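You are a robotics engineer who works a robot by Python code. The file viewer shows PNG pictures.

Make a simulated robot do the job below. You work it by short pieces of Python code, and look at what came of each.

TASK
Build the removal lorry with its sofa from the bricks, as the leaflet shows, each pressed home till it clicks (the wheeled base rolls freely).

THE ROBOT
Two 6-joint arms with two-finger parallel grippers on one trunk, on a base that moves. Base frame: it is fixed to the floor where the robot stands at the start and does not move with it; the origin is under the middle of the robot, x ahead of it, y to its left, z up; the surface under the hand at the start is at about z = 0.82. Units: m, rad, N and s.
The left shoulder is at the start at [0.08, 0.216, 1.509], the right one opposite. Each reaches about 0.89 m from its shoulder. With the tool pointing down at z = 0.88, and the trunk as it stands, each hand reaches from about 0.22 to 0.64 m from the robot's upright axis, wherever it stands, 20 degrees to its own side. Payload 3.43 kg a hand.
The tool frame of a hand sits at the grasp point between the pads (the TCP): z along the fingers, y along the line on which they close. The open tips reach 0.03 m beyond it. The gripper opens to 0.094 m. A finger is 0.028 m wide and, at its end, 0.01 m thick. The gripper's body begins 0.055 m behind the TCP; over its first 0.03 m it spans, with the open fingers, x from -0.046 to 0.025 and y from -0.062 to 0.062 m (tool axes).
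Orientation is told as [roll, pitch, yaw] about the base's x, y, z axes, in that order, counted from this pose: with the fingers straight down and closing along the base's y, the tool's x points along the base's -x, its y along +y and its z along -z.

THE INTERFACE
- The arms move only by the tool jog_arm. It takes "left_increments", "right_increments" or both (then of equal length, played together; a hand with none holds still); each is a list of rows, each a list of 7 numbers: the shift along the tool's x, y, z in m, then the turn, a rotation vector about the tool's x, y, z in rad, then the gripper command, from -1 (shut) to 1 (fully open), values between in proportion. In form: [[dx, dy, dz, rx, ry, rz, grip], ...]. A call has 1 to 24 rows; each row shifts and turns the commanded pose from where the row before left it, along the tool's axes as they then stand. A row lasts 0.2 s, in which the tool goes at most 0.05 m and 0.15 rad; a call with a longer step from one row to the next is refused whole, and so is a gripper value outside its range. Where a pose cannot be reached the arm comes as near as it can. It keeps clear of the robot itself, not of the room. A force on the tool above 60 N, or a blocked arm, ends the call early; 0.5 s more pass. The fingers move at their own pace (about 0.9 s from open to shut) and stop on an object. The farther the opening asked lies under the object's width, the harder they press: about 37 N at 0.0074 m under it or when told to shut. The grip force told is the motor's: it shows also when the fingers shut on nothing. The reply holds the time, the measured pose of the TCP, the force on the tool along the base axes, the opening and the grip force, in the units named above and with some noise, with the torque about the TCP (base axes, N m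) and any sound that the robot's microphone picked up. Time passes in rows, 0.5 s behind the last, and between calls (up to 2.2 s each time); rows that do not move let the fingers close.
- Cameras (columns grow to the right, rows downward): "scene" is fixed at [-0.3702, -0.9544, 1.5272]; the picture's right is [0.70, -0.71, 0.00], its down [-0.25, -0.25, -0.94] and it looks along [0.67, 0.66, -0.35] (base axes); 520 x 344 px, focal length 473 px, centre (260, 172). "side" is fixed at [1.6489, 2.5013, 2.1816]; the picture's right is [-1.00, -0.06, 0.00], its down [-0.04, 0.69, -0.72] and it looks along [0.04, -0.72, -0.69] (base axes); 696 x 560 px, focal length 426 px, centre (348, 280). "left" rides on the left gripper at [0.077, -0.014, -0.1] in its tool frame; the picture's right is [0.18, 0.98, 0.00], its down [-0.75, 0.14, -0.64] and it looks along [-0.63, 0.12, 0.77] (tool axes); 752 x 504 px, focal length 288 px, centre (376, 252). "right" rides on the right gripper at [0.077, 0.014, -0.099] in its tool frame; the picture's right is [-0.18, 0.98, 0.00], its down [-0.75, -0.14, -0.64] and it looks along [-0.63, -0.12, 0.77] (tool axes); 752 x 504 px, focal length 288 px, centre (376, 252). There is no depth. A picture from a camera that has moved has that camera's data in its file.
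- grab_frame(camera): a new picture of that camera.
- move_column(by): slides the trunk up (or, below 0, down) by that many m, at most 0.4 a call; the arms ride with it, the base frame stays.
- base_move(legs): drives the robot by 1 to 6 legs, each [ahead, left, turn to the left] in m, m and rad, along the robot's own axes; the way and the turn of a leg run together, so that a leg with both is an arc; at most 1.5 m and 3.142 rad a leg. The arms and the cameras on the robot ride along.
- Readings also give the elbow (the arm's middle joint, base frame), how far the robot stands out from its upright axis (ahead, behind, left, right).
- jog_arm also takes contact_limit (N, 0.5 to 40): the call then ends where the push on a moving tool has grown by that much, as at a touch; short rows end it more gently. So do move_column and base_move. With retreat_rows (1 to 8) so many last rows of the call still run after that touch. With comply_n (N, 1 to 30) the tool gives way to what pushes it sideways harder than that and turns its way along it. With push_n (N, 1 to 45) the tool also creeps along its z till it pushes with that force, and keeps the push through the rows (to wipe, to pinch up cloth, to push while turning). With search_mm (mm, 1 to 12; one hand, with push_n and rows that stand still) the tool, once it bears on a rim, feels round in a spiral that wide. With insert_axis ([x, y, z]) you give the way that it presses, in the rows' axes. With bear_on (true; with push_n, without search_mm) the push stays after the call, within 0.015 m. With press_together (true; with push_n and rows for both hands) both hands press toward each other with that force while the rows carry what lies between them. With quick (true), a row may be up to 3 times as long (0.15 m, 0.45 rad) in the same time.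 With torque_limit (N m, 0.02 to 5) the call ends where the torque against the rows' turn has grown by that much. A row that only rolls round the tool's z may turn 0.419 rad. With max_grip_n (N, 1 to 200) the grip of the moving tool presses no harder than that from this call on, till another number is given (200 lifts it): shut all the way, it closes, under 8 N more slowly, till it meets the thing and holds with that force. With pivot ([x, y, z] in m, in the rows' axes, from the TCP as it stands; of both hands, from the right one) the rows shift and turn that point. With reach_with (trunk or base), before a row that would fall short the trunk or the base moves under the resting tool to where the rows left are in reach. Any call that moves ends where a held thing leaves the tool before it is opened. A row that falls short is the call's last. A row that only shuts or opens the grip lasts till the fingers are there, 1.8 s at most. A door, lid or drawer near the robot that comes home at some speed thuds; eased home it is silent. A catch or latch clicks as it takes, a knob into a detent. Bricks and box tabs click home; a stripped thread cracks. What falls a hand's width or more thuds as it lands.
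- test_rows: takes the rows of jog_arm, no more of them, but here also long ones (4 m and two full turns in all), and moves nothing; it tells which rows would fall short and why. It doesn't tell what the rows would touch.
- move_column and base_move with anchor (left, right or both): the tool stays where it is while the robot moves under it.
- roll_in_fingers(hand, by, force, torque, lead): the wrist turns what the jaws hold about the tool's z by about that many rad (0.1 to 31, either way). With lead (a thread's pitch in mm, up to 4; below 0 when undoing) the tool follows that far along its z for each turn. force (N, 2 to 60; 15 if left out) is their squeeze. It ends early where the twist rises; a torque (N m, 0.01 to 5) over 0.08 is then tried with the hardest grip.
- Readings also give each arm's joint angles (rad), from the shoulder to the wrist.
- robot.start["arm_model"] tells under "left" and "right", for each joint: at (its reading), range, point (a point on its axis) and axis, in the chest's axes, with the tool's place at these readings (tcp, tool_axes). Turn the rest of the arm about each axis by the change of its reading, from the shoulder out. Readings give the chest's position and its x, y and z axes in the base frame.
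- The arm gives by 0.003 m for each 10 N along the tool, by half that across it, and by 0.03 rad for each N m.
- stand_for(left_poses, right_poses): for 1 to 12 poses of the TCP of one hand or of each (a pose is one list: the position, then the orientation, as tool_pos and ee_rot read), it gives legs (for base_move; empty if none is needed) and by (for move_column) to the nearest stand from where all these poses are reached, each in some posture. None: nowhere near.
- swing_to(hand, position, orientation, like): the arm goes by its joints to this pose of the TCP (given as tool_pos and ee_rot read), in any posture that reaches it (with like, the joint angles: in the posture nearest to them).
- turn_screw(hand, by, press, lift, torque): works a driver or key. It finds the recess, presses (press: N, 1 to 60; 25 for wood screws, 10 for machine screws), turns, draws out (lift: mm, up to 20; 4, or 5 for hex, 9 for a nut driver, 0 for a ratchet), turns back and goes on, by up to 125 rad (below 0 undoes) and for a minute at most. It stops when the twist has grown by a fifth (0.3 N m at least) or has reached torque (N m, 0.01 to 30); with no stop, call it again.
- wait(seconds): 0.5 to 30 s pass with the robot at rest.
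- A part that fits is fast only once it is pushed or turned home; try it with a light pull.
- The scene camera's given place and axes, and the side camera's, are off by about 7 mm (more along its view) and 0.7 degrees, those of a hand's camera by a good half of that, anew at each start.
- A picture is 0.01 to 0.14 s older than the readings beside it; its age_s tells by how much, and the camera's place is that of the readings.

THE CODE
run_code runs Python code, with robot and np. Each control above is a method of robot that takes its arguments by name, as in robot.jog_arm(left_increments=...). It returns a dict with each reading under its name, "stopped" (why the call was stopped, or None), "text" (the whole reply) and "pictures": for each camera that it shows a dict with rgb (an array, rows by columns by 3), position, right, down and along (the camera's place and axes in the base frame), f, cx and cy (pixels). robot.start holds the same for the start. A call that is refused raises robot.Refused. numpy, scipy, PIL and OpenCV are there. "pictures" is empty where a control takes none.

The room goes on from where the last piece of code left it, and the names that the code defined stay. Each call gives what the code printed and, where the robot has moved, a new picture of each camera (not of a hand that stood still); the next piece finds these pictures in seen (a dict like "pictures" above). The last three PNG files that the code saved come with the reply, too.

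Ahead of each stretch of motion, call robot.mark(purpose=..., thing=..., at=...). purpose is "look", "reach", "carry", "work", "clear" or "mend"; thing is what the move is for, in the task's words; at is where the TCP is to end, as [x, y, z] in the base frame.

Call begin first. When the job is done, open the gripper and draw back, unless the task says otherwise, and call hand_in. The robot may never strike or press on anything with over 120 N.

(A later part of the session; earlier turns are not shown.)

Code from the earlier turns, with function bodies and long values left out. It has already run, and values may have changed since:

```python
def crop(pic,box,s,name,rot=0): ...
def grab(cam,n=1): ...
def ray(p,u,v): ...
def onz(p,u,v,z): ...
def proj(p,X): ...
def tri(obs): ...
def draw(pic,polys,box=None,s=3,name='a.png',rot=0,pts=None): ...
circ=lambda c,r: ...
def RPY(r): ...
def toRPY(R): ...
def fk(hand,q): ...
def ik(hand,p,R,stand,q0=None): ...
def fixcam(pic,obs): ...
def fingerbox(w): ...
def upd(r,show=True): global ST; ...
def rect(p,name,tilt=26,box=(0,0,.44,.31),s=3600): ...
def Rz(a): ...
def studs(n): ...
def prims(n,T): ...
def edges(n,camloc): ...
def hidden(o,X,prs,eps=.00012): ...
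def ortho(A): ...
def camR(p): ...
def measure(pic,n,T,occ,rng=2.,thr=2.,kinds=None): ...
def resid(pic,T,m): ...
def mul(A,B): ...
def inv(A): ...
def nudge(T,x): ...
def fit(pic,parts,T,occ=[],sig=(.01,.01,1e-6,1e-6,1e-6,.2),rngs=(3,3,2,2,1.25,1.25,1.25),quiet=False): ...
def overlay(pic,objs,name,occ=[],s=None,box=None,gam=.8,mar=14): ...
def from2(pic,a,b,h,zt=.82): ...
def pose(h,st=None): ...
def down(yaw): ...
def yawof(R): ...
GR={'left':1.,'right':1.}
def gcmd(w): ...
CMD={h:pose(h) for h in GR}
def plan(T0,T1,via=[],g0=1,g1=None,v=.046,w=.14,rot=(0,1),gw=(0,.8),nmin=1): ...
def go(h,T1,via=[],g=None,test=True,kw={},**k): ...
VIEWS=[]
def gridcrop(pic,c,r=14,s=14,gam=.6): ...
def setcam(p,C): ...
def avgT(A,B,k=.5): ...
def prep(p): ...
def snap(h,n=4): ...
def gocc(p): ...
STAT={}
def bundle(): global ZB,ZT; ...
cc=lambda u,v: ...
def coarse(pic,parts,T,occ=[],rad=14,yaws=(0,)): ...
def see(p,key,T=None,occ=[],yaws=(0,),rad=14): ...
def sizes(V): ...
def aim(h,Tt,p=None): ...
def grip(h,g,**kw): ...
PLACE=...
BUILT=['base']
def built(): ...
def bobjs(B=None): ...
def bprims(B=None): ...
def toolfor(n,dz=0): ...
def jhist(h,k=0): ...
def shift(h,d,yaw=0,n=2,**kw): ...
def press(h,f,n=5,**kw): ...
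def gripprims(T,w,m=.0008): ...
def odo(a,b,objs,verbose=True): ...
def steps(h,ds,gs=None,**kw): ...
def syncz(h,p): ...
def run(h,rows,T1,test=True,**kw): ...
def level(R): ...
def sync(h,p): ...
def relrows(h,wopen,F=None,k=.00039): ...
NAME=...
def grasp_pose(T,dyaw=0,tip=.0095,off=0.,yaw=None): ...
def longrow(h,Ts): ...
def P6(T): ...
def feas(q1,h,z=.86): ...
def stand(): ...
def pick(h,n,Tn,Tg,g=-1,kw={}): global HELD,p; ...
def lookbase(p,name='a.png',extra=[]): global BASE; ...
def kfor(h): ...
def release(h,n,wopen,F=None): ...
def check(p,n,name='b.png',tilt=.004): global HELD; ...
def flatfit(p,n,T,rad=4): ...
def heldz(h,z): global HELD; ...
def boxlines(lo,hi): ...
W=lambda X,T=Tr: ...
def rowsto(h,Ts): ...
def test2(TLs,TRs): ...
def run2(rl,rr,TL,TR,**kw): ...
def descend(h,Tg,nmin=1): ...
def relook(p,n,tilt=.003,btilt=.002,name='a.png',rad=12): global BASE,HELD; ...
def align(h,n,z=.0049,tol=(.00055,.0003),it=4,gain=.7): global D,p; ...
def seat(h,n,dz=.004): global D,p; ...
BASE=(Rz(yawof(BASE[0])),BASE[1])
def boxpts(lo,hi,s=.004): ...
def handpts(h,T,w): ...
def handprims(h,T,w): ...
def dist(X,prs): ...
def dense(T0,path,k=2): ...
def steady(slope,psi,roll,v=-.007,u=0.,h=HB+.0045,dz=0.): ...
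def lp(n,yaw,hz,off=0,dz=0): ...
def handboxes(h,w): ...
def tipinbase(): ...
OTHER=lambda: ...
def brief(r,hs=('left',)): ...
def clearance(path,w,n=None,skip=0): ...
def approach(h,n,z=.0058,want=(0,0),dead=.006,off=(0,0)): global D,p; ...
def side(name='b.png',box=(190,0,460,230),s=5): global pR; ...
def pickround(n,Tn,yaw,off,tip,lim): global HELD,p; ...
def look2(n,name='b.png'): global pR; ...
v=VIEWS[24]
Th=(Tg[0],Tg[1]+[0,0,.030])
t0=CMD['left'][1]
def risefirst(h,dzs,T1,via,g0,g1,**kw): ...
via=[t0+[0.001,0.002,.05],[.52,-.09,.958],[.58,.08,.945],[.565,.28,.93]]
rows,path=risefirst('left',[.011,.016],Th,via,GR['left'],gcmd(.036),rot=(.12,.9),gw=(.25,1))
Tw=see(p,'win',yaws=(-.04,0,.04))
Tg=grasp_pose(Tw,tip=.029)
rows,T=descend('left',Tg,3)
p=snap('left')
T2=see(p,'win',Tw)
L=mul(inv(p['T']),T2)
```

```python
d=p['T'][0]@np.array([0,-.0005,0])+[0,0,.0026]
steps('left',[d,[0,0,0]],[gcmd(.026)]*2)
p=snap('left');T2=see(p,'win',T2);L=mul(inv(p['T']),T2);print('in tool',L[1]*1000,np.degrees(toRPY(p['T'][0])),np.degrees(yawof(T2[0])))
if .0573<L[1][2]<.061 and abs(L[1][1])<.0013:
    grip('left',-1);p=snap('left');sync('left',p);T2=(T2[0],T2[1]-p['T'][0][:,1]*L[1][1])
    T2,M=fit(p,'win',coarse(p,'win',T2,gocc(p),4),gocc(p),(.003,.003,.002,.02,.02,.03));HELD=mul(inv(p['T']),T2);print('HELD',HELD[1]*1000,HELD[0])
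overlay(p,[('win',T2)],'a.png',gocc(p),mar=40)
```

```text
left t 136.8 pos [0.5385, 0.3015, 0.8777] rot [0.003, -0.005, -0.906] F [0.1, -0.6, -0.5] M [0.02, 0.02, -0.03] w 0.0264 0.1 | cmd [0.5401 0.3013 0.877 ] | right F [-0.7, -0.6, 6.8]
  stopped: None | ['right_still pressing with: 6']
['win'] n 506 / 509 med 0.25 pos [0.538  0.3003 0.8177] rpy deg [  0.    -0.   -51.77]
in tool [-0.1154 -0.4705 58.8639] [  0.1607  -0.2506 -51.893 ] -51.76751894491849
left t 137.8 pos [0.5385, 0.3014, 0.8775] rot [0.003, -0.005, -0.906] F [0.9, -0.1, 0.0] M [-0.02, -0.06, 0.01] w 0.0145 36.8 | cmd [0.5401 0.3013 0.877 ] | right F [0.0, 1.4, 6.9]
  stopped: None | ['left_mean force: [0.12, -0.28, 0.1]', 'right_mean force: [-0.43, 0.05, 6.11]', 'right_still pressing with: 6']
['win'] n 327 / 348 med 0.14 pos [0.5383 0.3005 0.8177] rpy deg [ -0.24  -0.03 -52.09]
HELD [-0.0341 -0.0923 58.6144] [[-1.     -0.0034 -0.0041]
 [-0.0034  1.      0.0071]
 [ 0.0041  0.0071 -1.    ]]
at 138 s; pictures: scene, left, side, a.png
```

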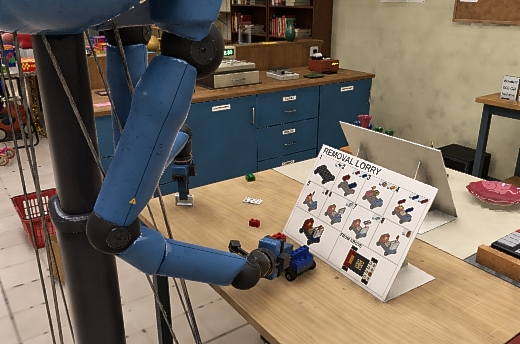

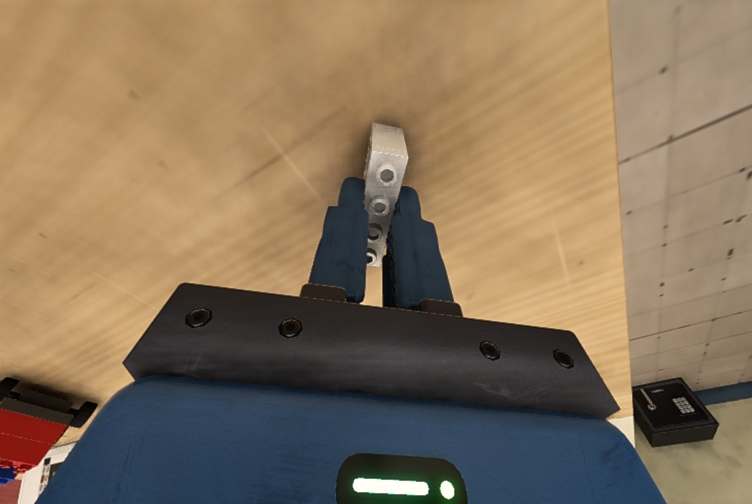

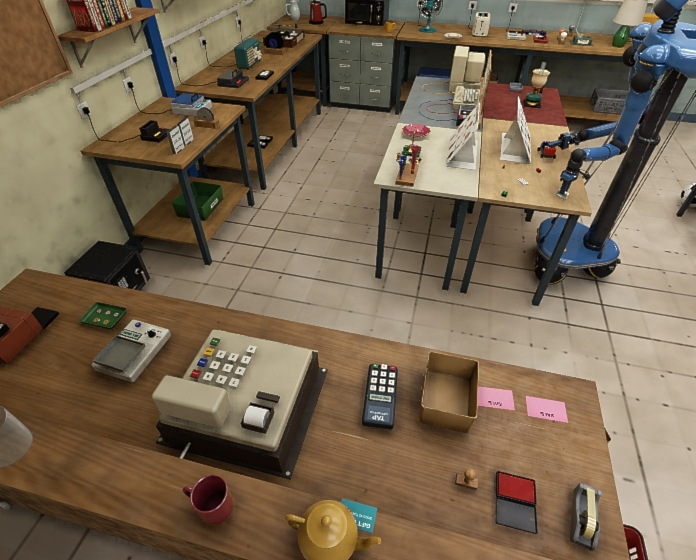

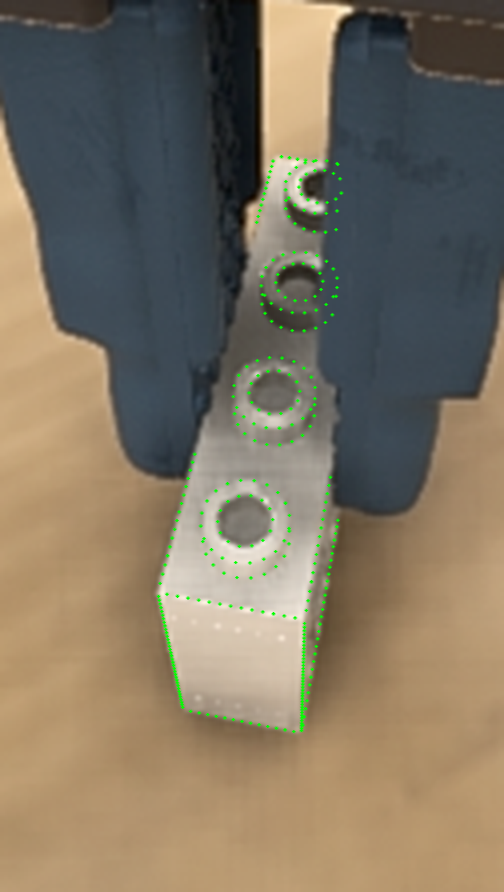

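```python
n='win';Tp=toolfor(n);Th=(level(Tp[0]),Tp[1]+BASE[0]@np.array([0,-.005,.018]));t0=CMD['left'][1]
via=[t0+[0.003,0,.04],[.58,.24,.938],[.575,.05,.95],[.55,-.15,.968],[.505,-.28,.982],Th[1]+[0,-.003,.03]]
rows,path=plan(CMD['left'],Th,via,-1,rot=(.07,.8))
print(len(rows));print(robot.test_rows(left_increments=rows)['text']);clearance(path,.0145,n);clearance(path[:-2],.0145,n)
for q in path: print(q[1].round(4),np.degrees(toRPY(q[0])).round(1))
```

```text
17
every row is in reach
clearance cart/right/loose/leaflet [ 5.6 16.5 52.4 57.6] at [33 28 14 21] of 34
clearance cart/right/loose/leaflet [18.3 16.5 52.4 57.6] at [23 28 14 21] of 30
[0.5409 0.2985 0.8959] [  0.    0.  -52.1]
[0.5552 0.2786 0.9234] [  0.   0. -51.]
[0.5718 0.2394 0.9345] [  0.    0.  -46.6]
[0.577  0.1957 0.94  ] [  0.    0.  -42.1]
[0.5776 0.1514 0.9436] [  0.    0.  -37.6]
[0.5761 0.107  0.9465] [  0.    0.  -33.2]
[0.5735 0.0628 0.9497] [  0.    0.  -28.7]
[0.5699 0.0186 0.9531] [  0.    0.  -24.2]
[ 0.5654 -0.0255  0.9568] [  0.    0.  -19.7]
[ 0.5599 -0.0695  0.9608] [  0.    0.  -15.3]
[ 0.553  -0.1132  0.9648] [  0.    0.  -10.8]
[ 0.5441 -0.1565  0.969 ] [ 0.   0.  -6.3]
[ 0.5326 -0.1993  0.9733] [ 0.   0.  -2.3]
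[ 0.518  -0.241   0.9776] [ 0.   0.  -2.3]
[ 0.4981 -0.2805  0.9797] [ 0.   0.  -2.3]
[ 0.4836 -0.285   0.9592] [ 0.   0.  -2.3]
[ 0.4829 -0.2839  0.946 ] [ 0.   0.  -2.3]
at 138 s; pictures: scene, side
```

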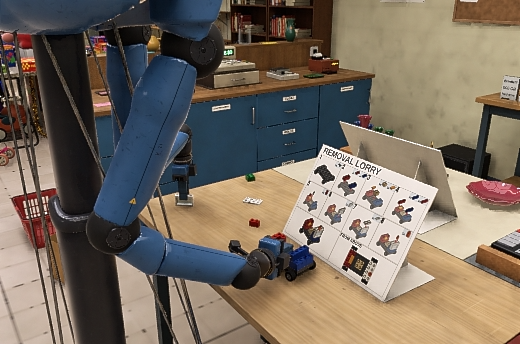

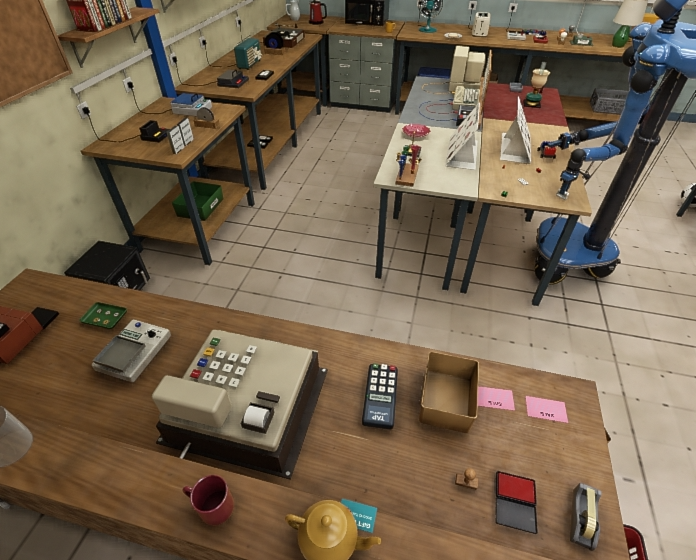

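```python
Th=(level(Tp[0]),Tp[1]+BASE[0]@np.array([0,-.004,.022]))
via=[t0+[0.003,0,.04],[.58,.24,.938],[.575,.05,.95],[.55,-.15,.968],[.505,-.28,.982],Th[1]+[0,-.003,.028]]
rows,path=plan(CMD['left'],Th,via,-1,rot=(.07,.8),nmin=18);clearance(path,.0145,n)
robot.mark(purpose='carry',thing=NAME[n],at=Tp[1].tolist())
run('left',rows,Th)
HZ=.002;p=snap('left');D=relook(p,n)
```

```text
clearance cart/right/loose/leaflet [ 5.3 16.7 52.4 57.5] at [35 29 15 23] of 36
left t 141.8 pos [0.4864, -0.2836, 0.9503] rot [-0.004, -0.005, -0.039] F [-0.5, 0.0, -0.3] M [0.01, 0.0, -0.02] w 0.0145 37.1 | cmd [ 0.483  -0.2829  0.95  ] | right F [-0.9, 0.2, 6.1]
  stopped: None | ['right_still pressing with: 6']
['base', 'red24', 'blue24', 'tan', 'tile', 'blue14', 'red14', 'r1a', 'r1b'] n 1575 / 1594 med 0.25 pos [ 0.4867 -0.2227  0.8437] rpy deg [-0.05 -0.   -2.52]
   HELD [ 0.04 -0.14 58.3 ] seen [ 0.04 -0.14 58.3 ] >>> brick vs seat mm [ 2.06 -6.13 21.96] deg [-0.52 -0.05  0.12]
at 142 s; pictures: scene, left, side, a.png
```

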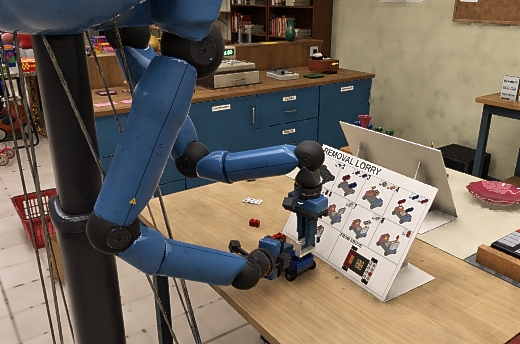

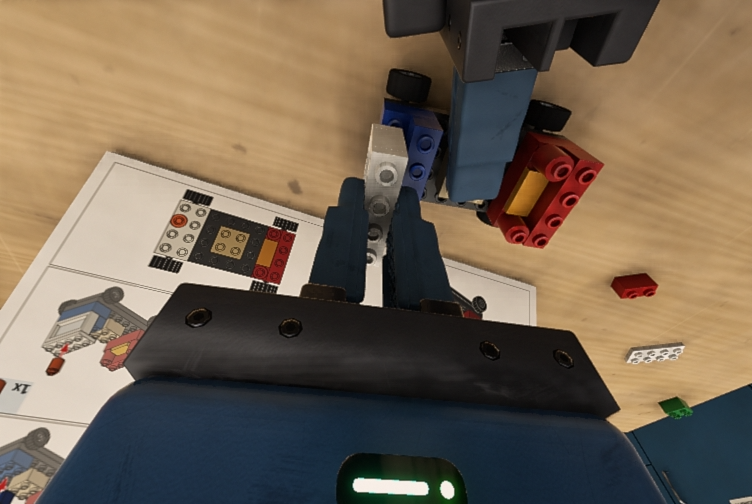

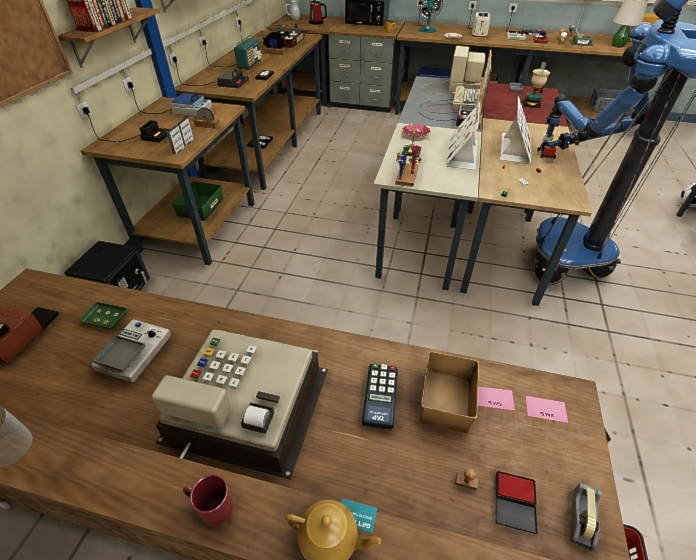

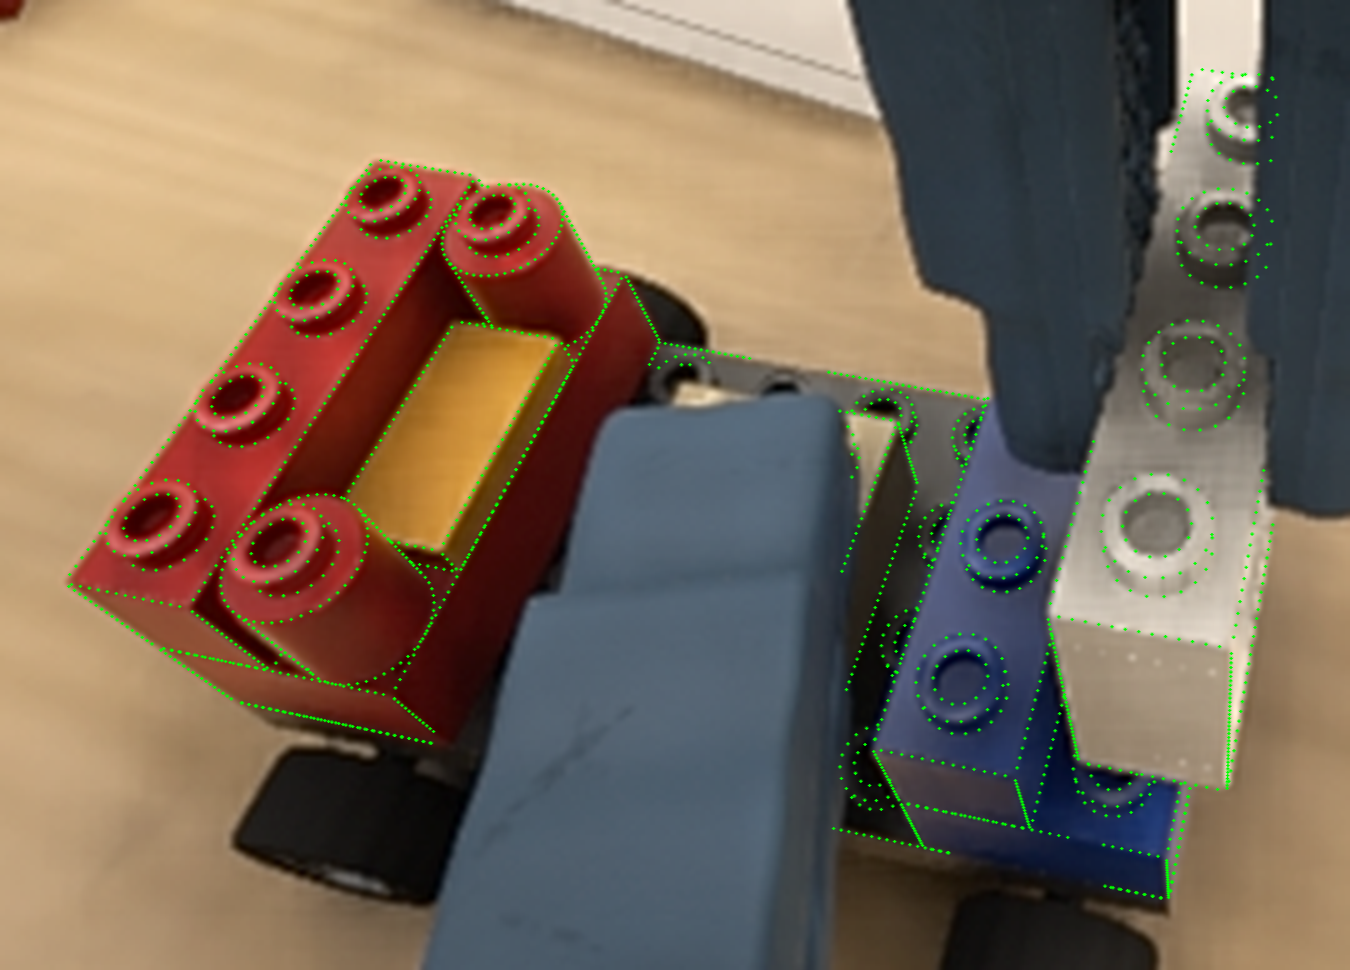

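```python
approach('left',n,off=(0,-.0008))
```

```text
left t 143.1 pos [0.4833, -0.2772, 0.9343] rot [0.008, -0.005, -0.041] F [-1.0, 0.0, 0.7] M [-0.08, -0.01, -0.04] w 0.0145 37.1 | cmd [ 0.4811 -0.278   0.9338] | right F [-0.2, 0.7, 6.0]
  stopped: None | ['right_still pressing with: 6']
['base', 'red24', 'blue24', 'tan', 'tile', 'blue14', 'red14', 'r1a', 'r1b'] n 1321 / 1340 med 0.25 pos [ 0.486  -0.2211  0.8431] rpy deg [ 0.04 -0.01 -2.51]
   HELD [ 0.01 -0.12 58.34] seen [ 0.01 -0.12 58.34] >>> brick vs seat mm [-0.06 -0.12  7.39] deg [0.02 0.09 0.02]
at 143 s; pictures: scene, left, side, a.png
```

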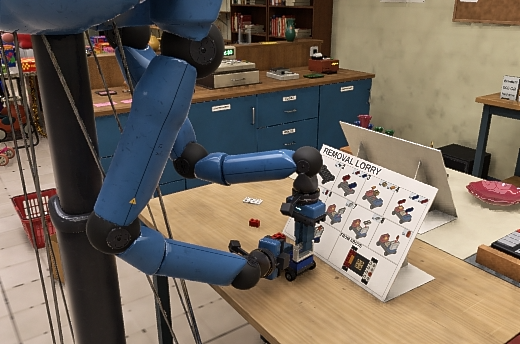

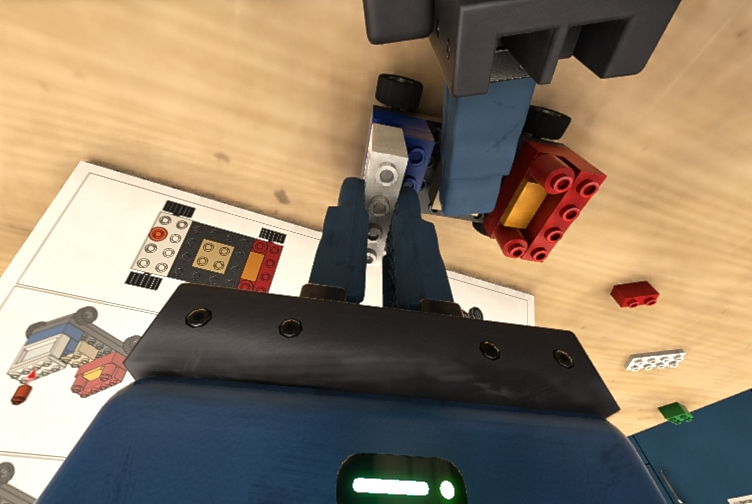

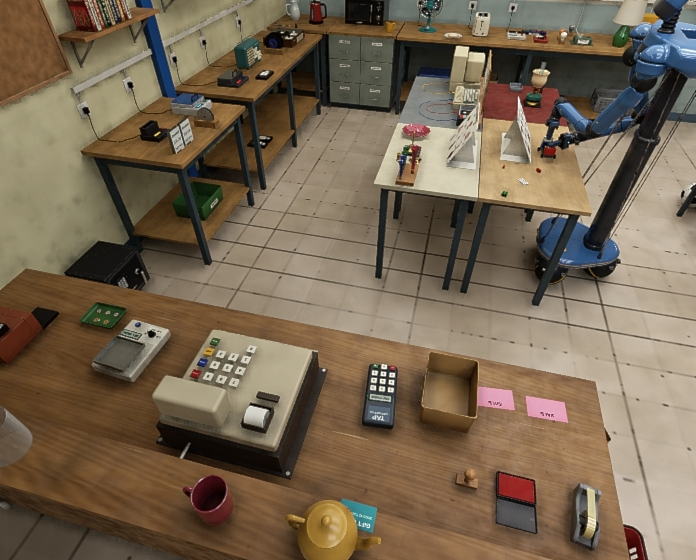

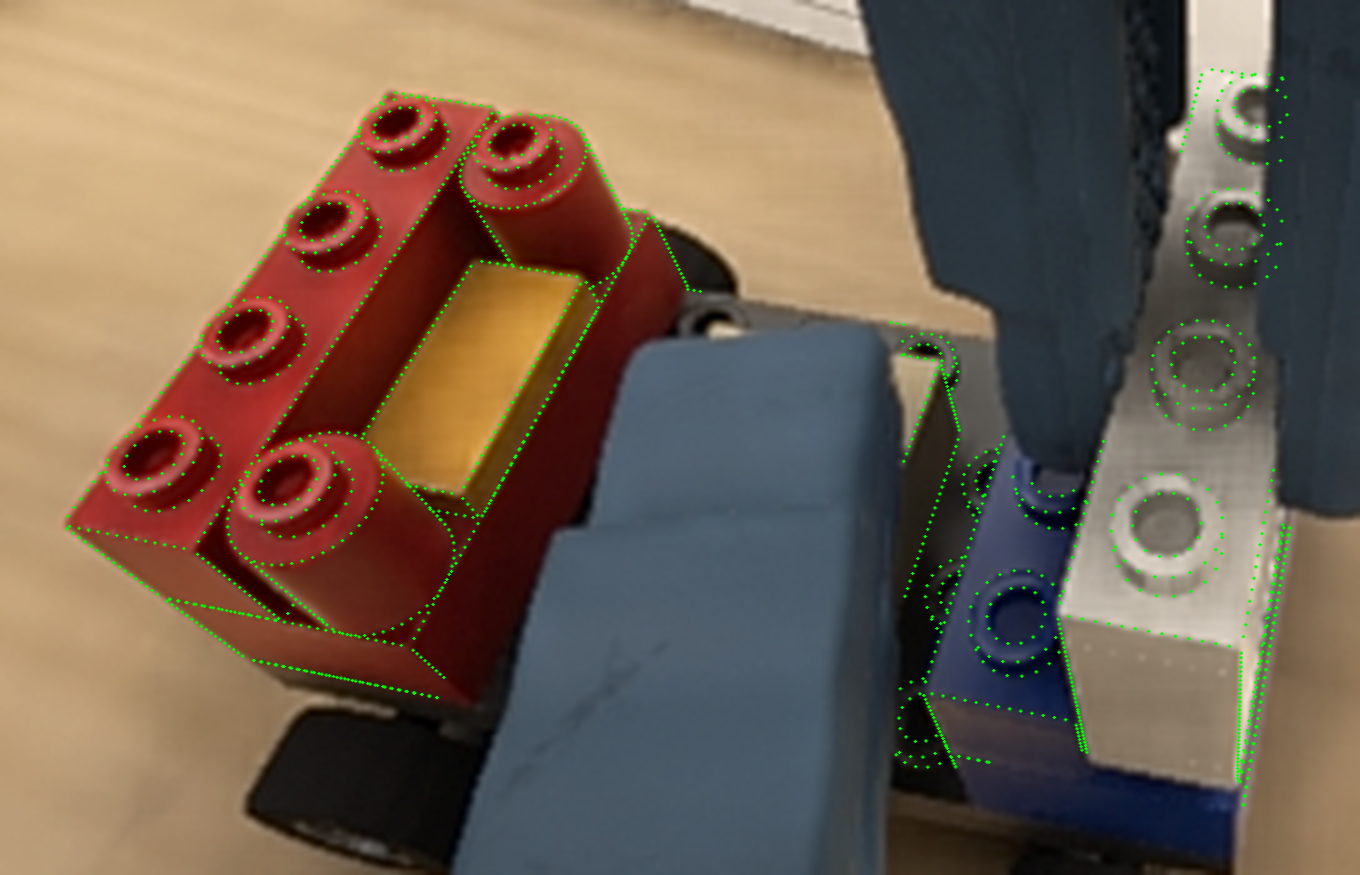

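```python
robot.mark(purpose='work',thing=NAME[n],at=toolfor(n)[1].tolist())
steps('left',[[0,0,-.0022],[0,0,-.0018],[0,0,-.0018]]);p=snap('left');D=relook(p,n,btilt=.02)
```

```text
left t 144.1 pos [0.4841, -0.2781, 0.9315] rot [0.008, -0.005, -0.041] F [-0.3, -0.5, 4.4] M [-0.03, -0.03, -0.02] w 0.0145 36.8 | cmd [ 0.4811 -0.278   0.928 ] | right F [-0.1, 0.9, 6.0]
  stopped: None | ['right_still pressing with: 6']
['base', 'red24', 'blue24', 'tan', 'tile', 'blue14', 'red14', 'r1a', 'r1b'] n 1319 / 1343 med 0.26 pos [ 0.4871 -0.2216  0.8431] rpy deg [ 0.27 -0.1  -2.43]
   HELD [ 0.03 -0.14 58.34] seen [ 0.03 -0.14 58.34] >>> brick vs seat mm [-0.42 -0.39  4.36] deg [-0.24  0.12 -0.04]
at 144 s; pictures: scene, left, side, a.png
```

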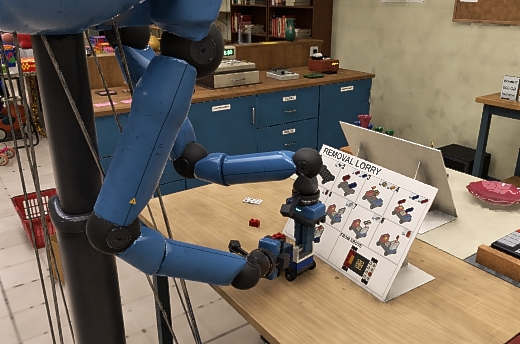

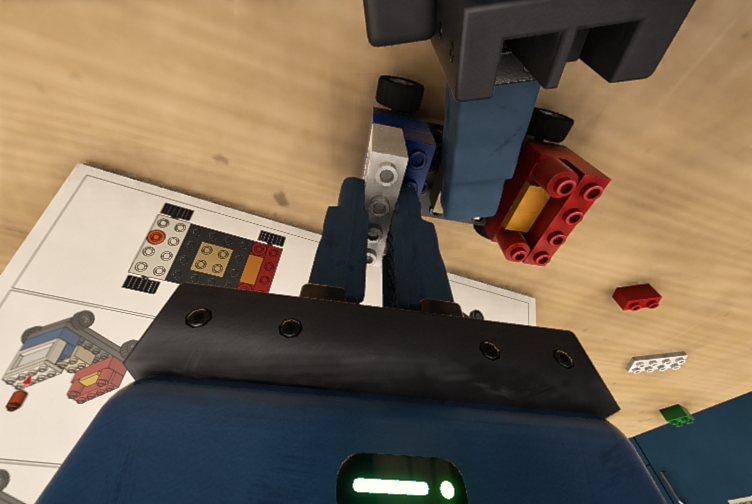

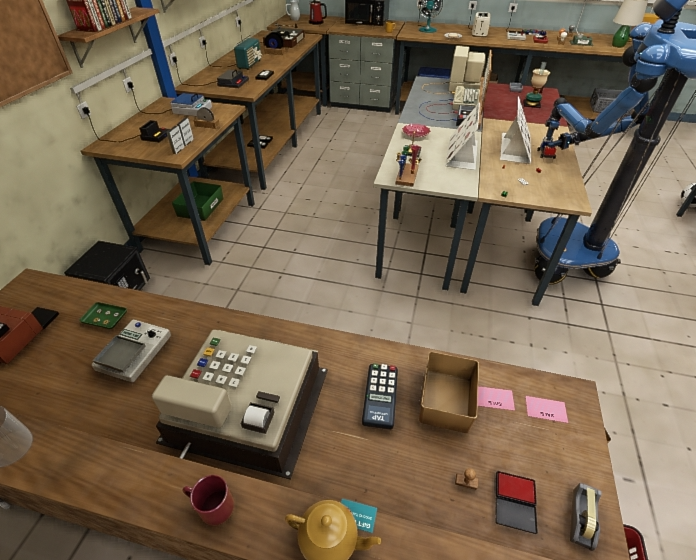

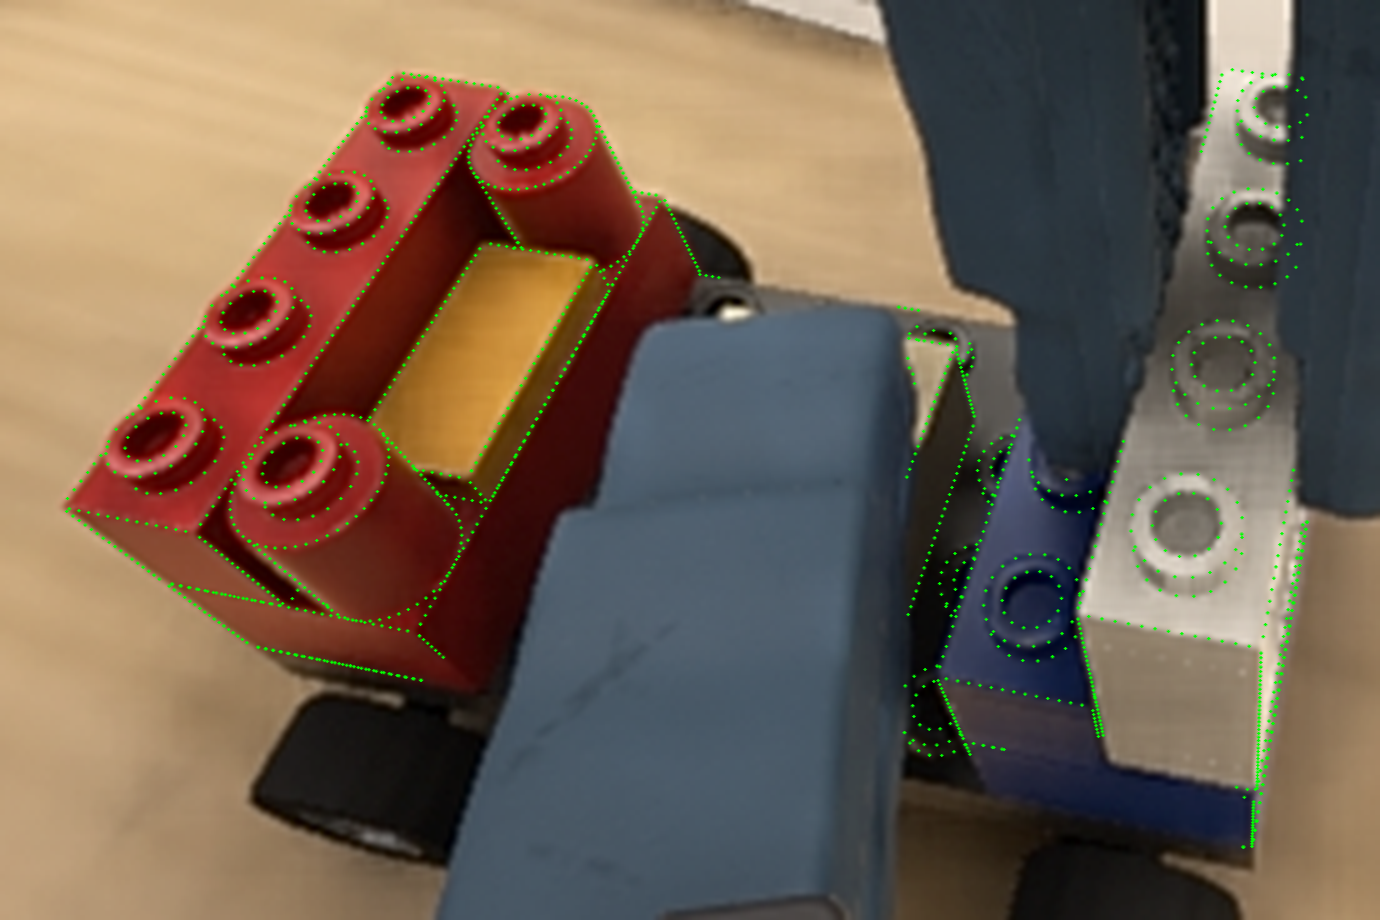

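```python
steps('left',[BASE[0]@np.array([.0004,.0006,0]),[0,0,-.001]]);p=snap('left');D=relook(p,n,btilt=.02)
```

```text
left t 144.6 pos [0.4841, -0.2781, 0.9313] rot [0.006, -0.003, -0.041] F [-0.5, -1.4, 7.6] M [-0.03, 0.04, -0.03] w 0.0145 37.0 | cmd [ 0.4816 -0.2774  0.927 ] | right F [1.8, 1.5, 5.4]
  stopped: None | ['right_still pressing with: 6']
['base', 'red24', 'blue24', 'tan', 'tile', 'blue14', 'red14', 'r1a', 'r1b'] n 1314 / 1338 med 0.25 pos [ 0.487  -0.2217  0.843 ] rpy deg [ 0.22 -0.01 -2.44]
   HELD [ 0.01 -0.15 58.38] seen [ 0.01 -0.15 58.38] >>> brick vs seat mm [-0.38 -0.39  4.17] deg [-0.31  0.14 -0.06]
at 145 s; pictures: scene, side, a.png
```

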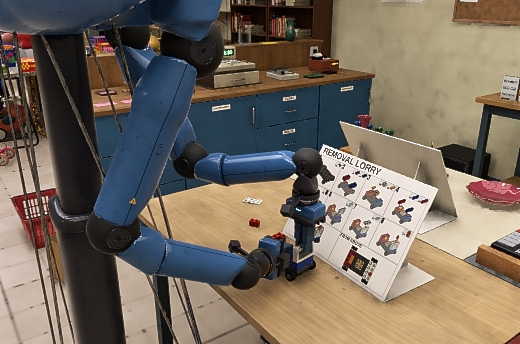

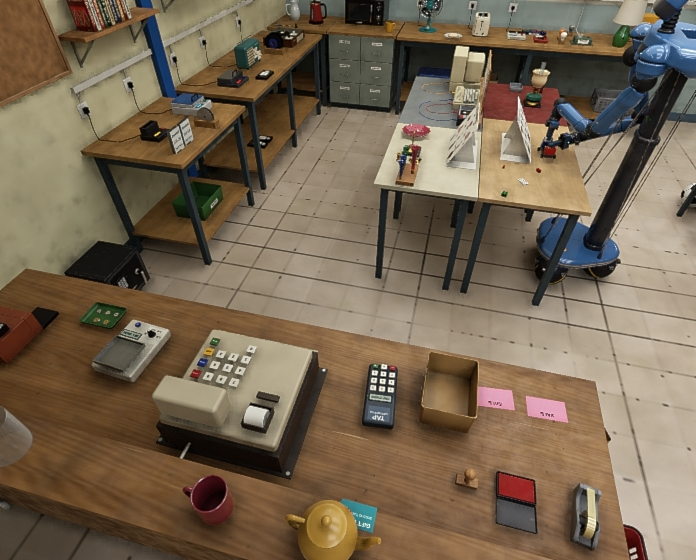

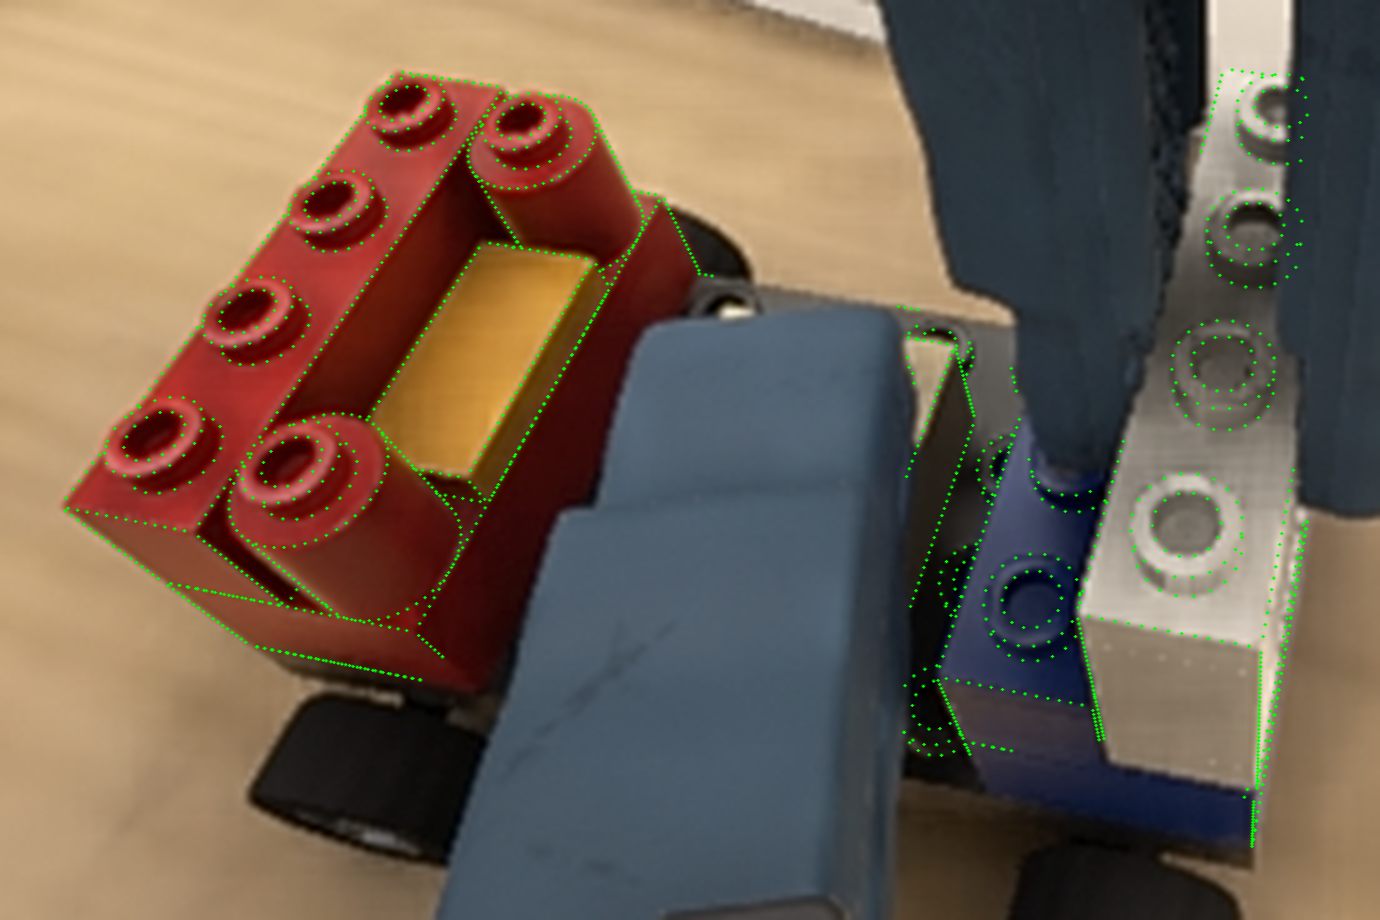

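```python
p=snap('left',8);Tn=mul(p['T'],HELD);oc=gocc(p)+prims(n,Tn)
for k in ['blue14','blue24']:
    others=[q for j in BUILT if j!=k for q in prims(j,mul(BASE,PLACE[j]))]
    Tk,M=fit(p,k,mul(BASE,PLACE[k]),oc+others,(.002,.002,1e-6,1e-6,1e-6,1e-6),(2,2,1.25,1.25))
    print(k,mul(inv(mul(BASE,PLACE[k])),Tk)[1]*1000)
q=dict(p);q['rgb']=(255*(p['rgb']/255.)**.7).astype(np.uint8);crop(q,(350,90,450,200),12,'a.png',180)
```

```text
['blue14'] n 144 / 148 med 0.34 pos [ 0.4853 -0.2618  0.8685] rpy deg [ 0.22 -0.01 -2.44]
blue14 [ 0.058  -0.0459  0.0002]
['blue24'] n 104 / 116 med 0.29 pos [ 0.4857 -0.2693  0.8493] rpy deg [ 0.22 -0.01 -2.44]
blue24 [ 0.7812  0.4324 -0.0018]
at 145 s; pictures: a.png
```

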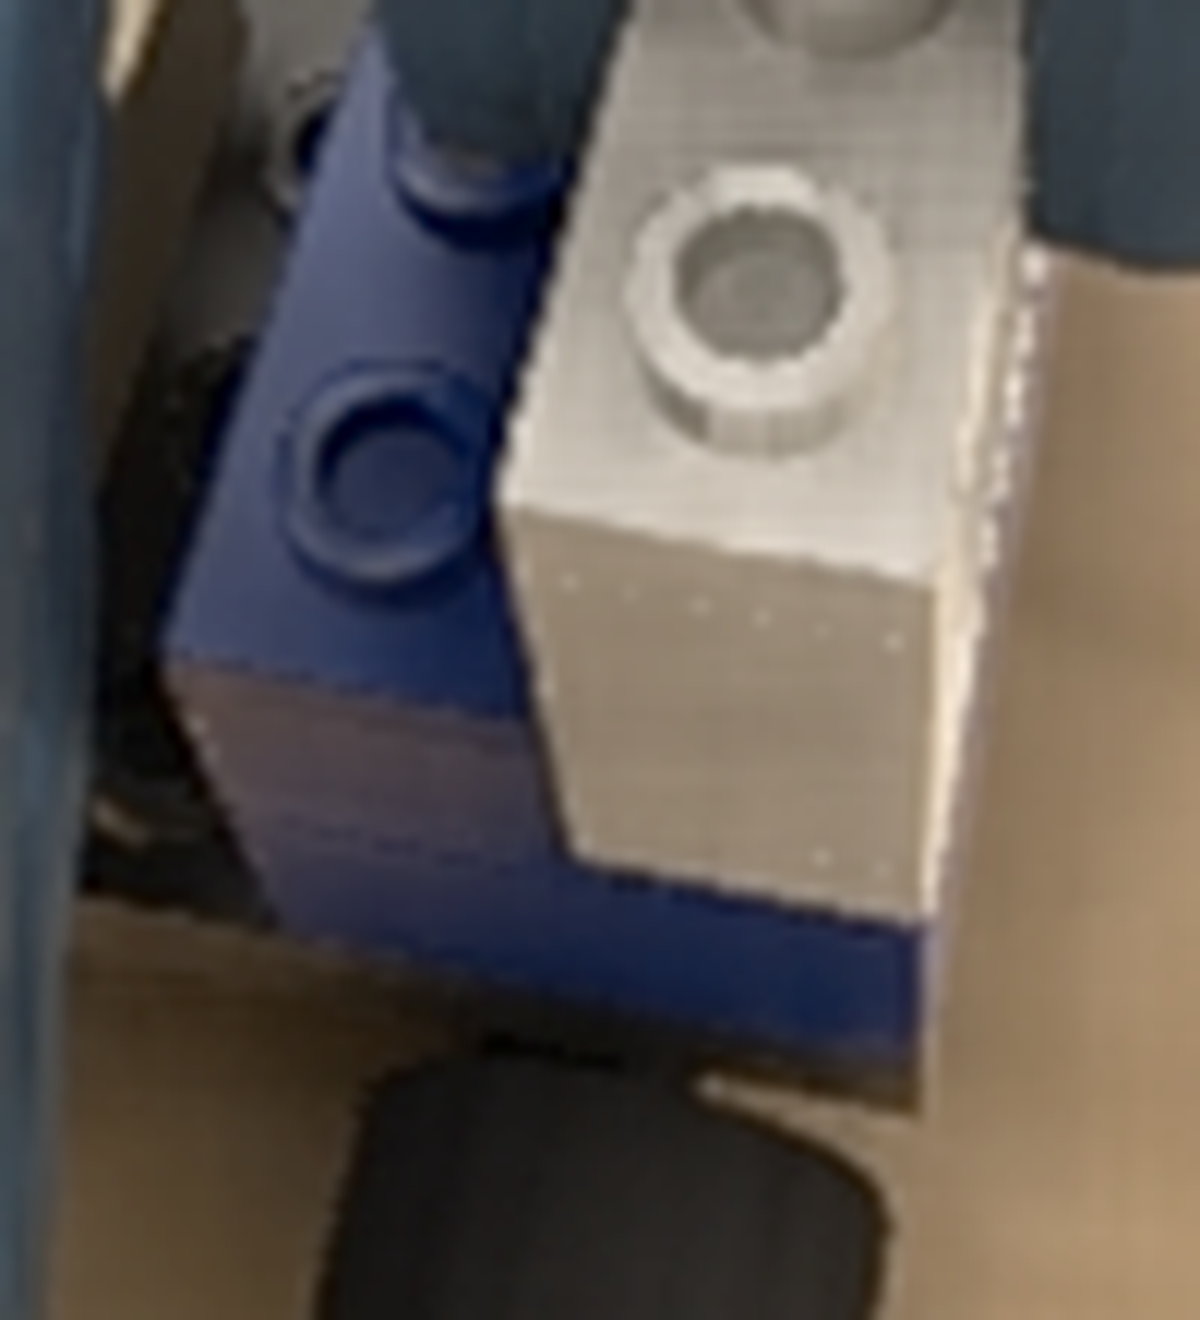

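```python
steps('left',[BASE[0]@np.array([.0003,0,.0018]),BASE[0]@np.array([.0004,.0001,0]),[0,0,0],[0,0,0]]);p=snap('left');D=relook(p,n,btilt=.02)
```

```text
left t 145.5 pos [0.486, -0.277, 0.9307] rot [0.007, -0.001, -0.041] F [-3.0, -1.9, 4.3] M [-0.14, 0.05, 0.0] w 0.0145 37.3 | cmd [ 0.4823 -0.2774  0.9288] | right F [0.7, 1.9, 4.5]
  stopped: None | ['left_mean force: [-2.58, -2.09, 4.16]', 'right_mean force: [1.39, 1.86, 4.71]', 'right_still pressing with: 6']
['base', 'red24', 'blue24', 'tan', 'tile', 'blue14', 'red14', 'r1a', 'r1b'] n 1326 / 1355 med 0.26 pos [ 0.4873 -0.2206  0.8431] rpy deg [ 0.45 -0.09 -2.43]
   HELD [ 0.03 -0.19 58.35] seen [ 0.03 -0.19 58.35] >>> brick vs seat mm [-0.48 -0.48  4.34] deg [-0.55  0.27 -0.17]
at 146 s; pictures: scene, side, a.png
```

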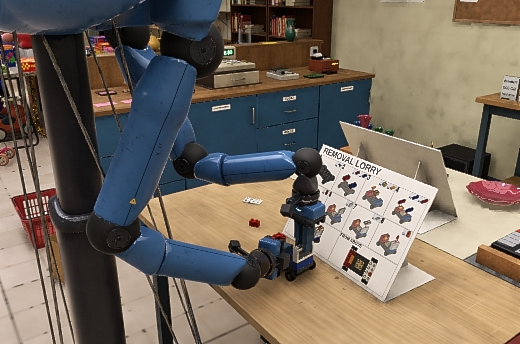

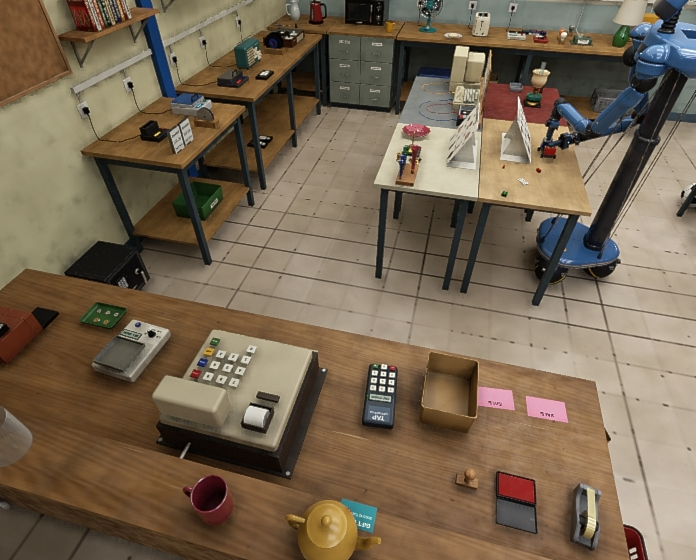

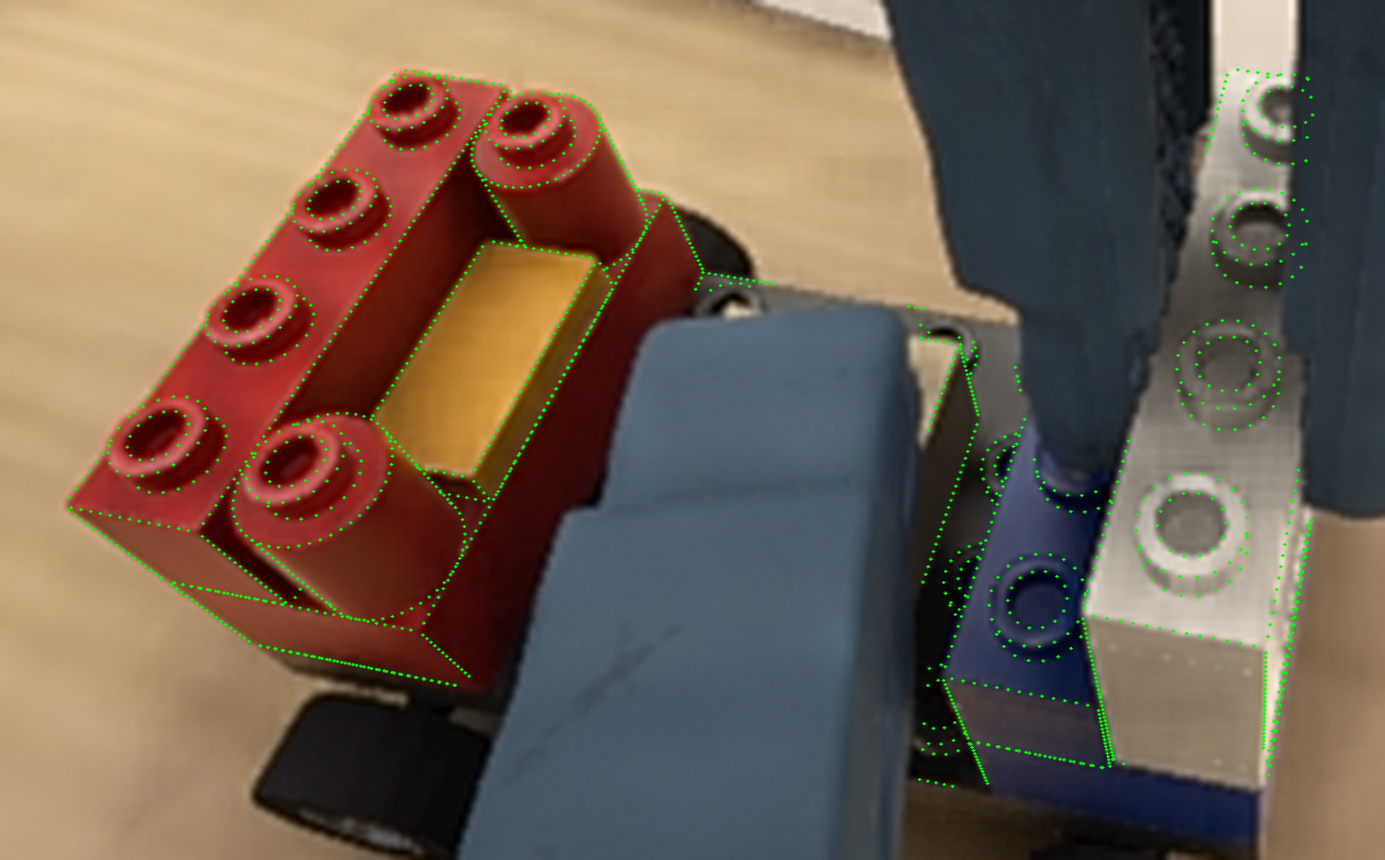

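```python
steps('left',[[0,0,.0014],[0,0,0],[0,0,0]]);p=snap('left');D=relook(p,n,btilt=.02)
```

```text
left t 146.2 pos [0.486, -0.277, 0.9307] rot [0.006, -0.003, -0.041] F [-1.4, -2.3, 0.4] M [-0.13, 0.05, 0.0] w 0.0145 36.9 | cmd [ 0.4823 -0.2774  0.9302] | right F [0.0, 3.2, 5.5]
  stopped: None | ['left_mean force: [-1.12, -2.13, -0.48]', 'right_mean force: [0.62, 2.62, 5.61]', 'right_still pressing with: 6']
['base', 'red24', 'blue24', 'tan', 'tile', 'blue14', 'red14', 'r1a', 'r1b'] n 1337 / 1355 med 0.25 pos [ 0.4873 -0.2207  0.8432] rpy deg [ 0.31 -0.1  -2.43]
   HELD [ 0.03 -0.19 58.37] seen [ 0.03 -0.19 58.37] >>> brick vs seat mm [-0.42 -0.43  4.13] deg [-0.42  0.23 -0.12]
at 146 s; pictures: scene, side, a.png
```

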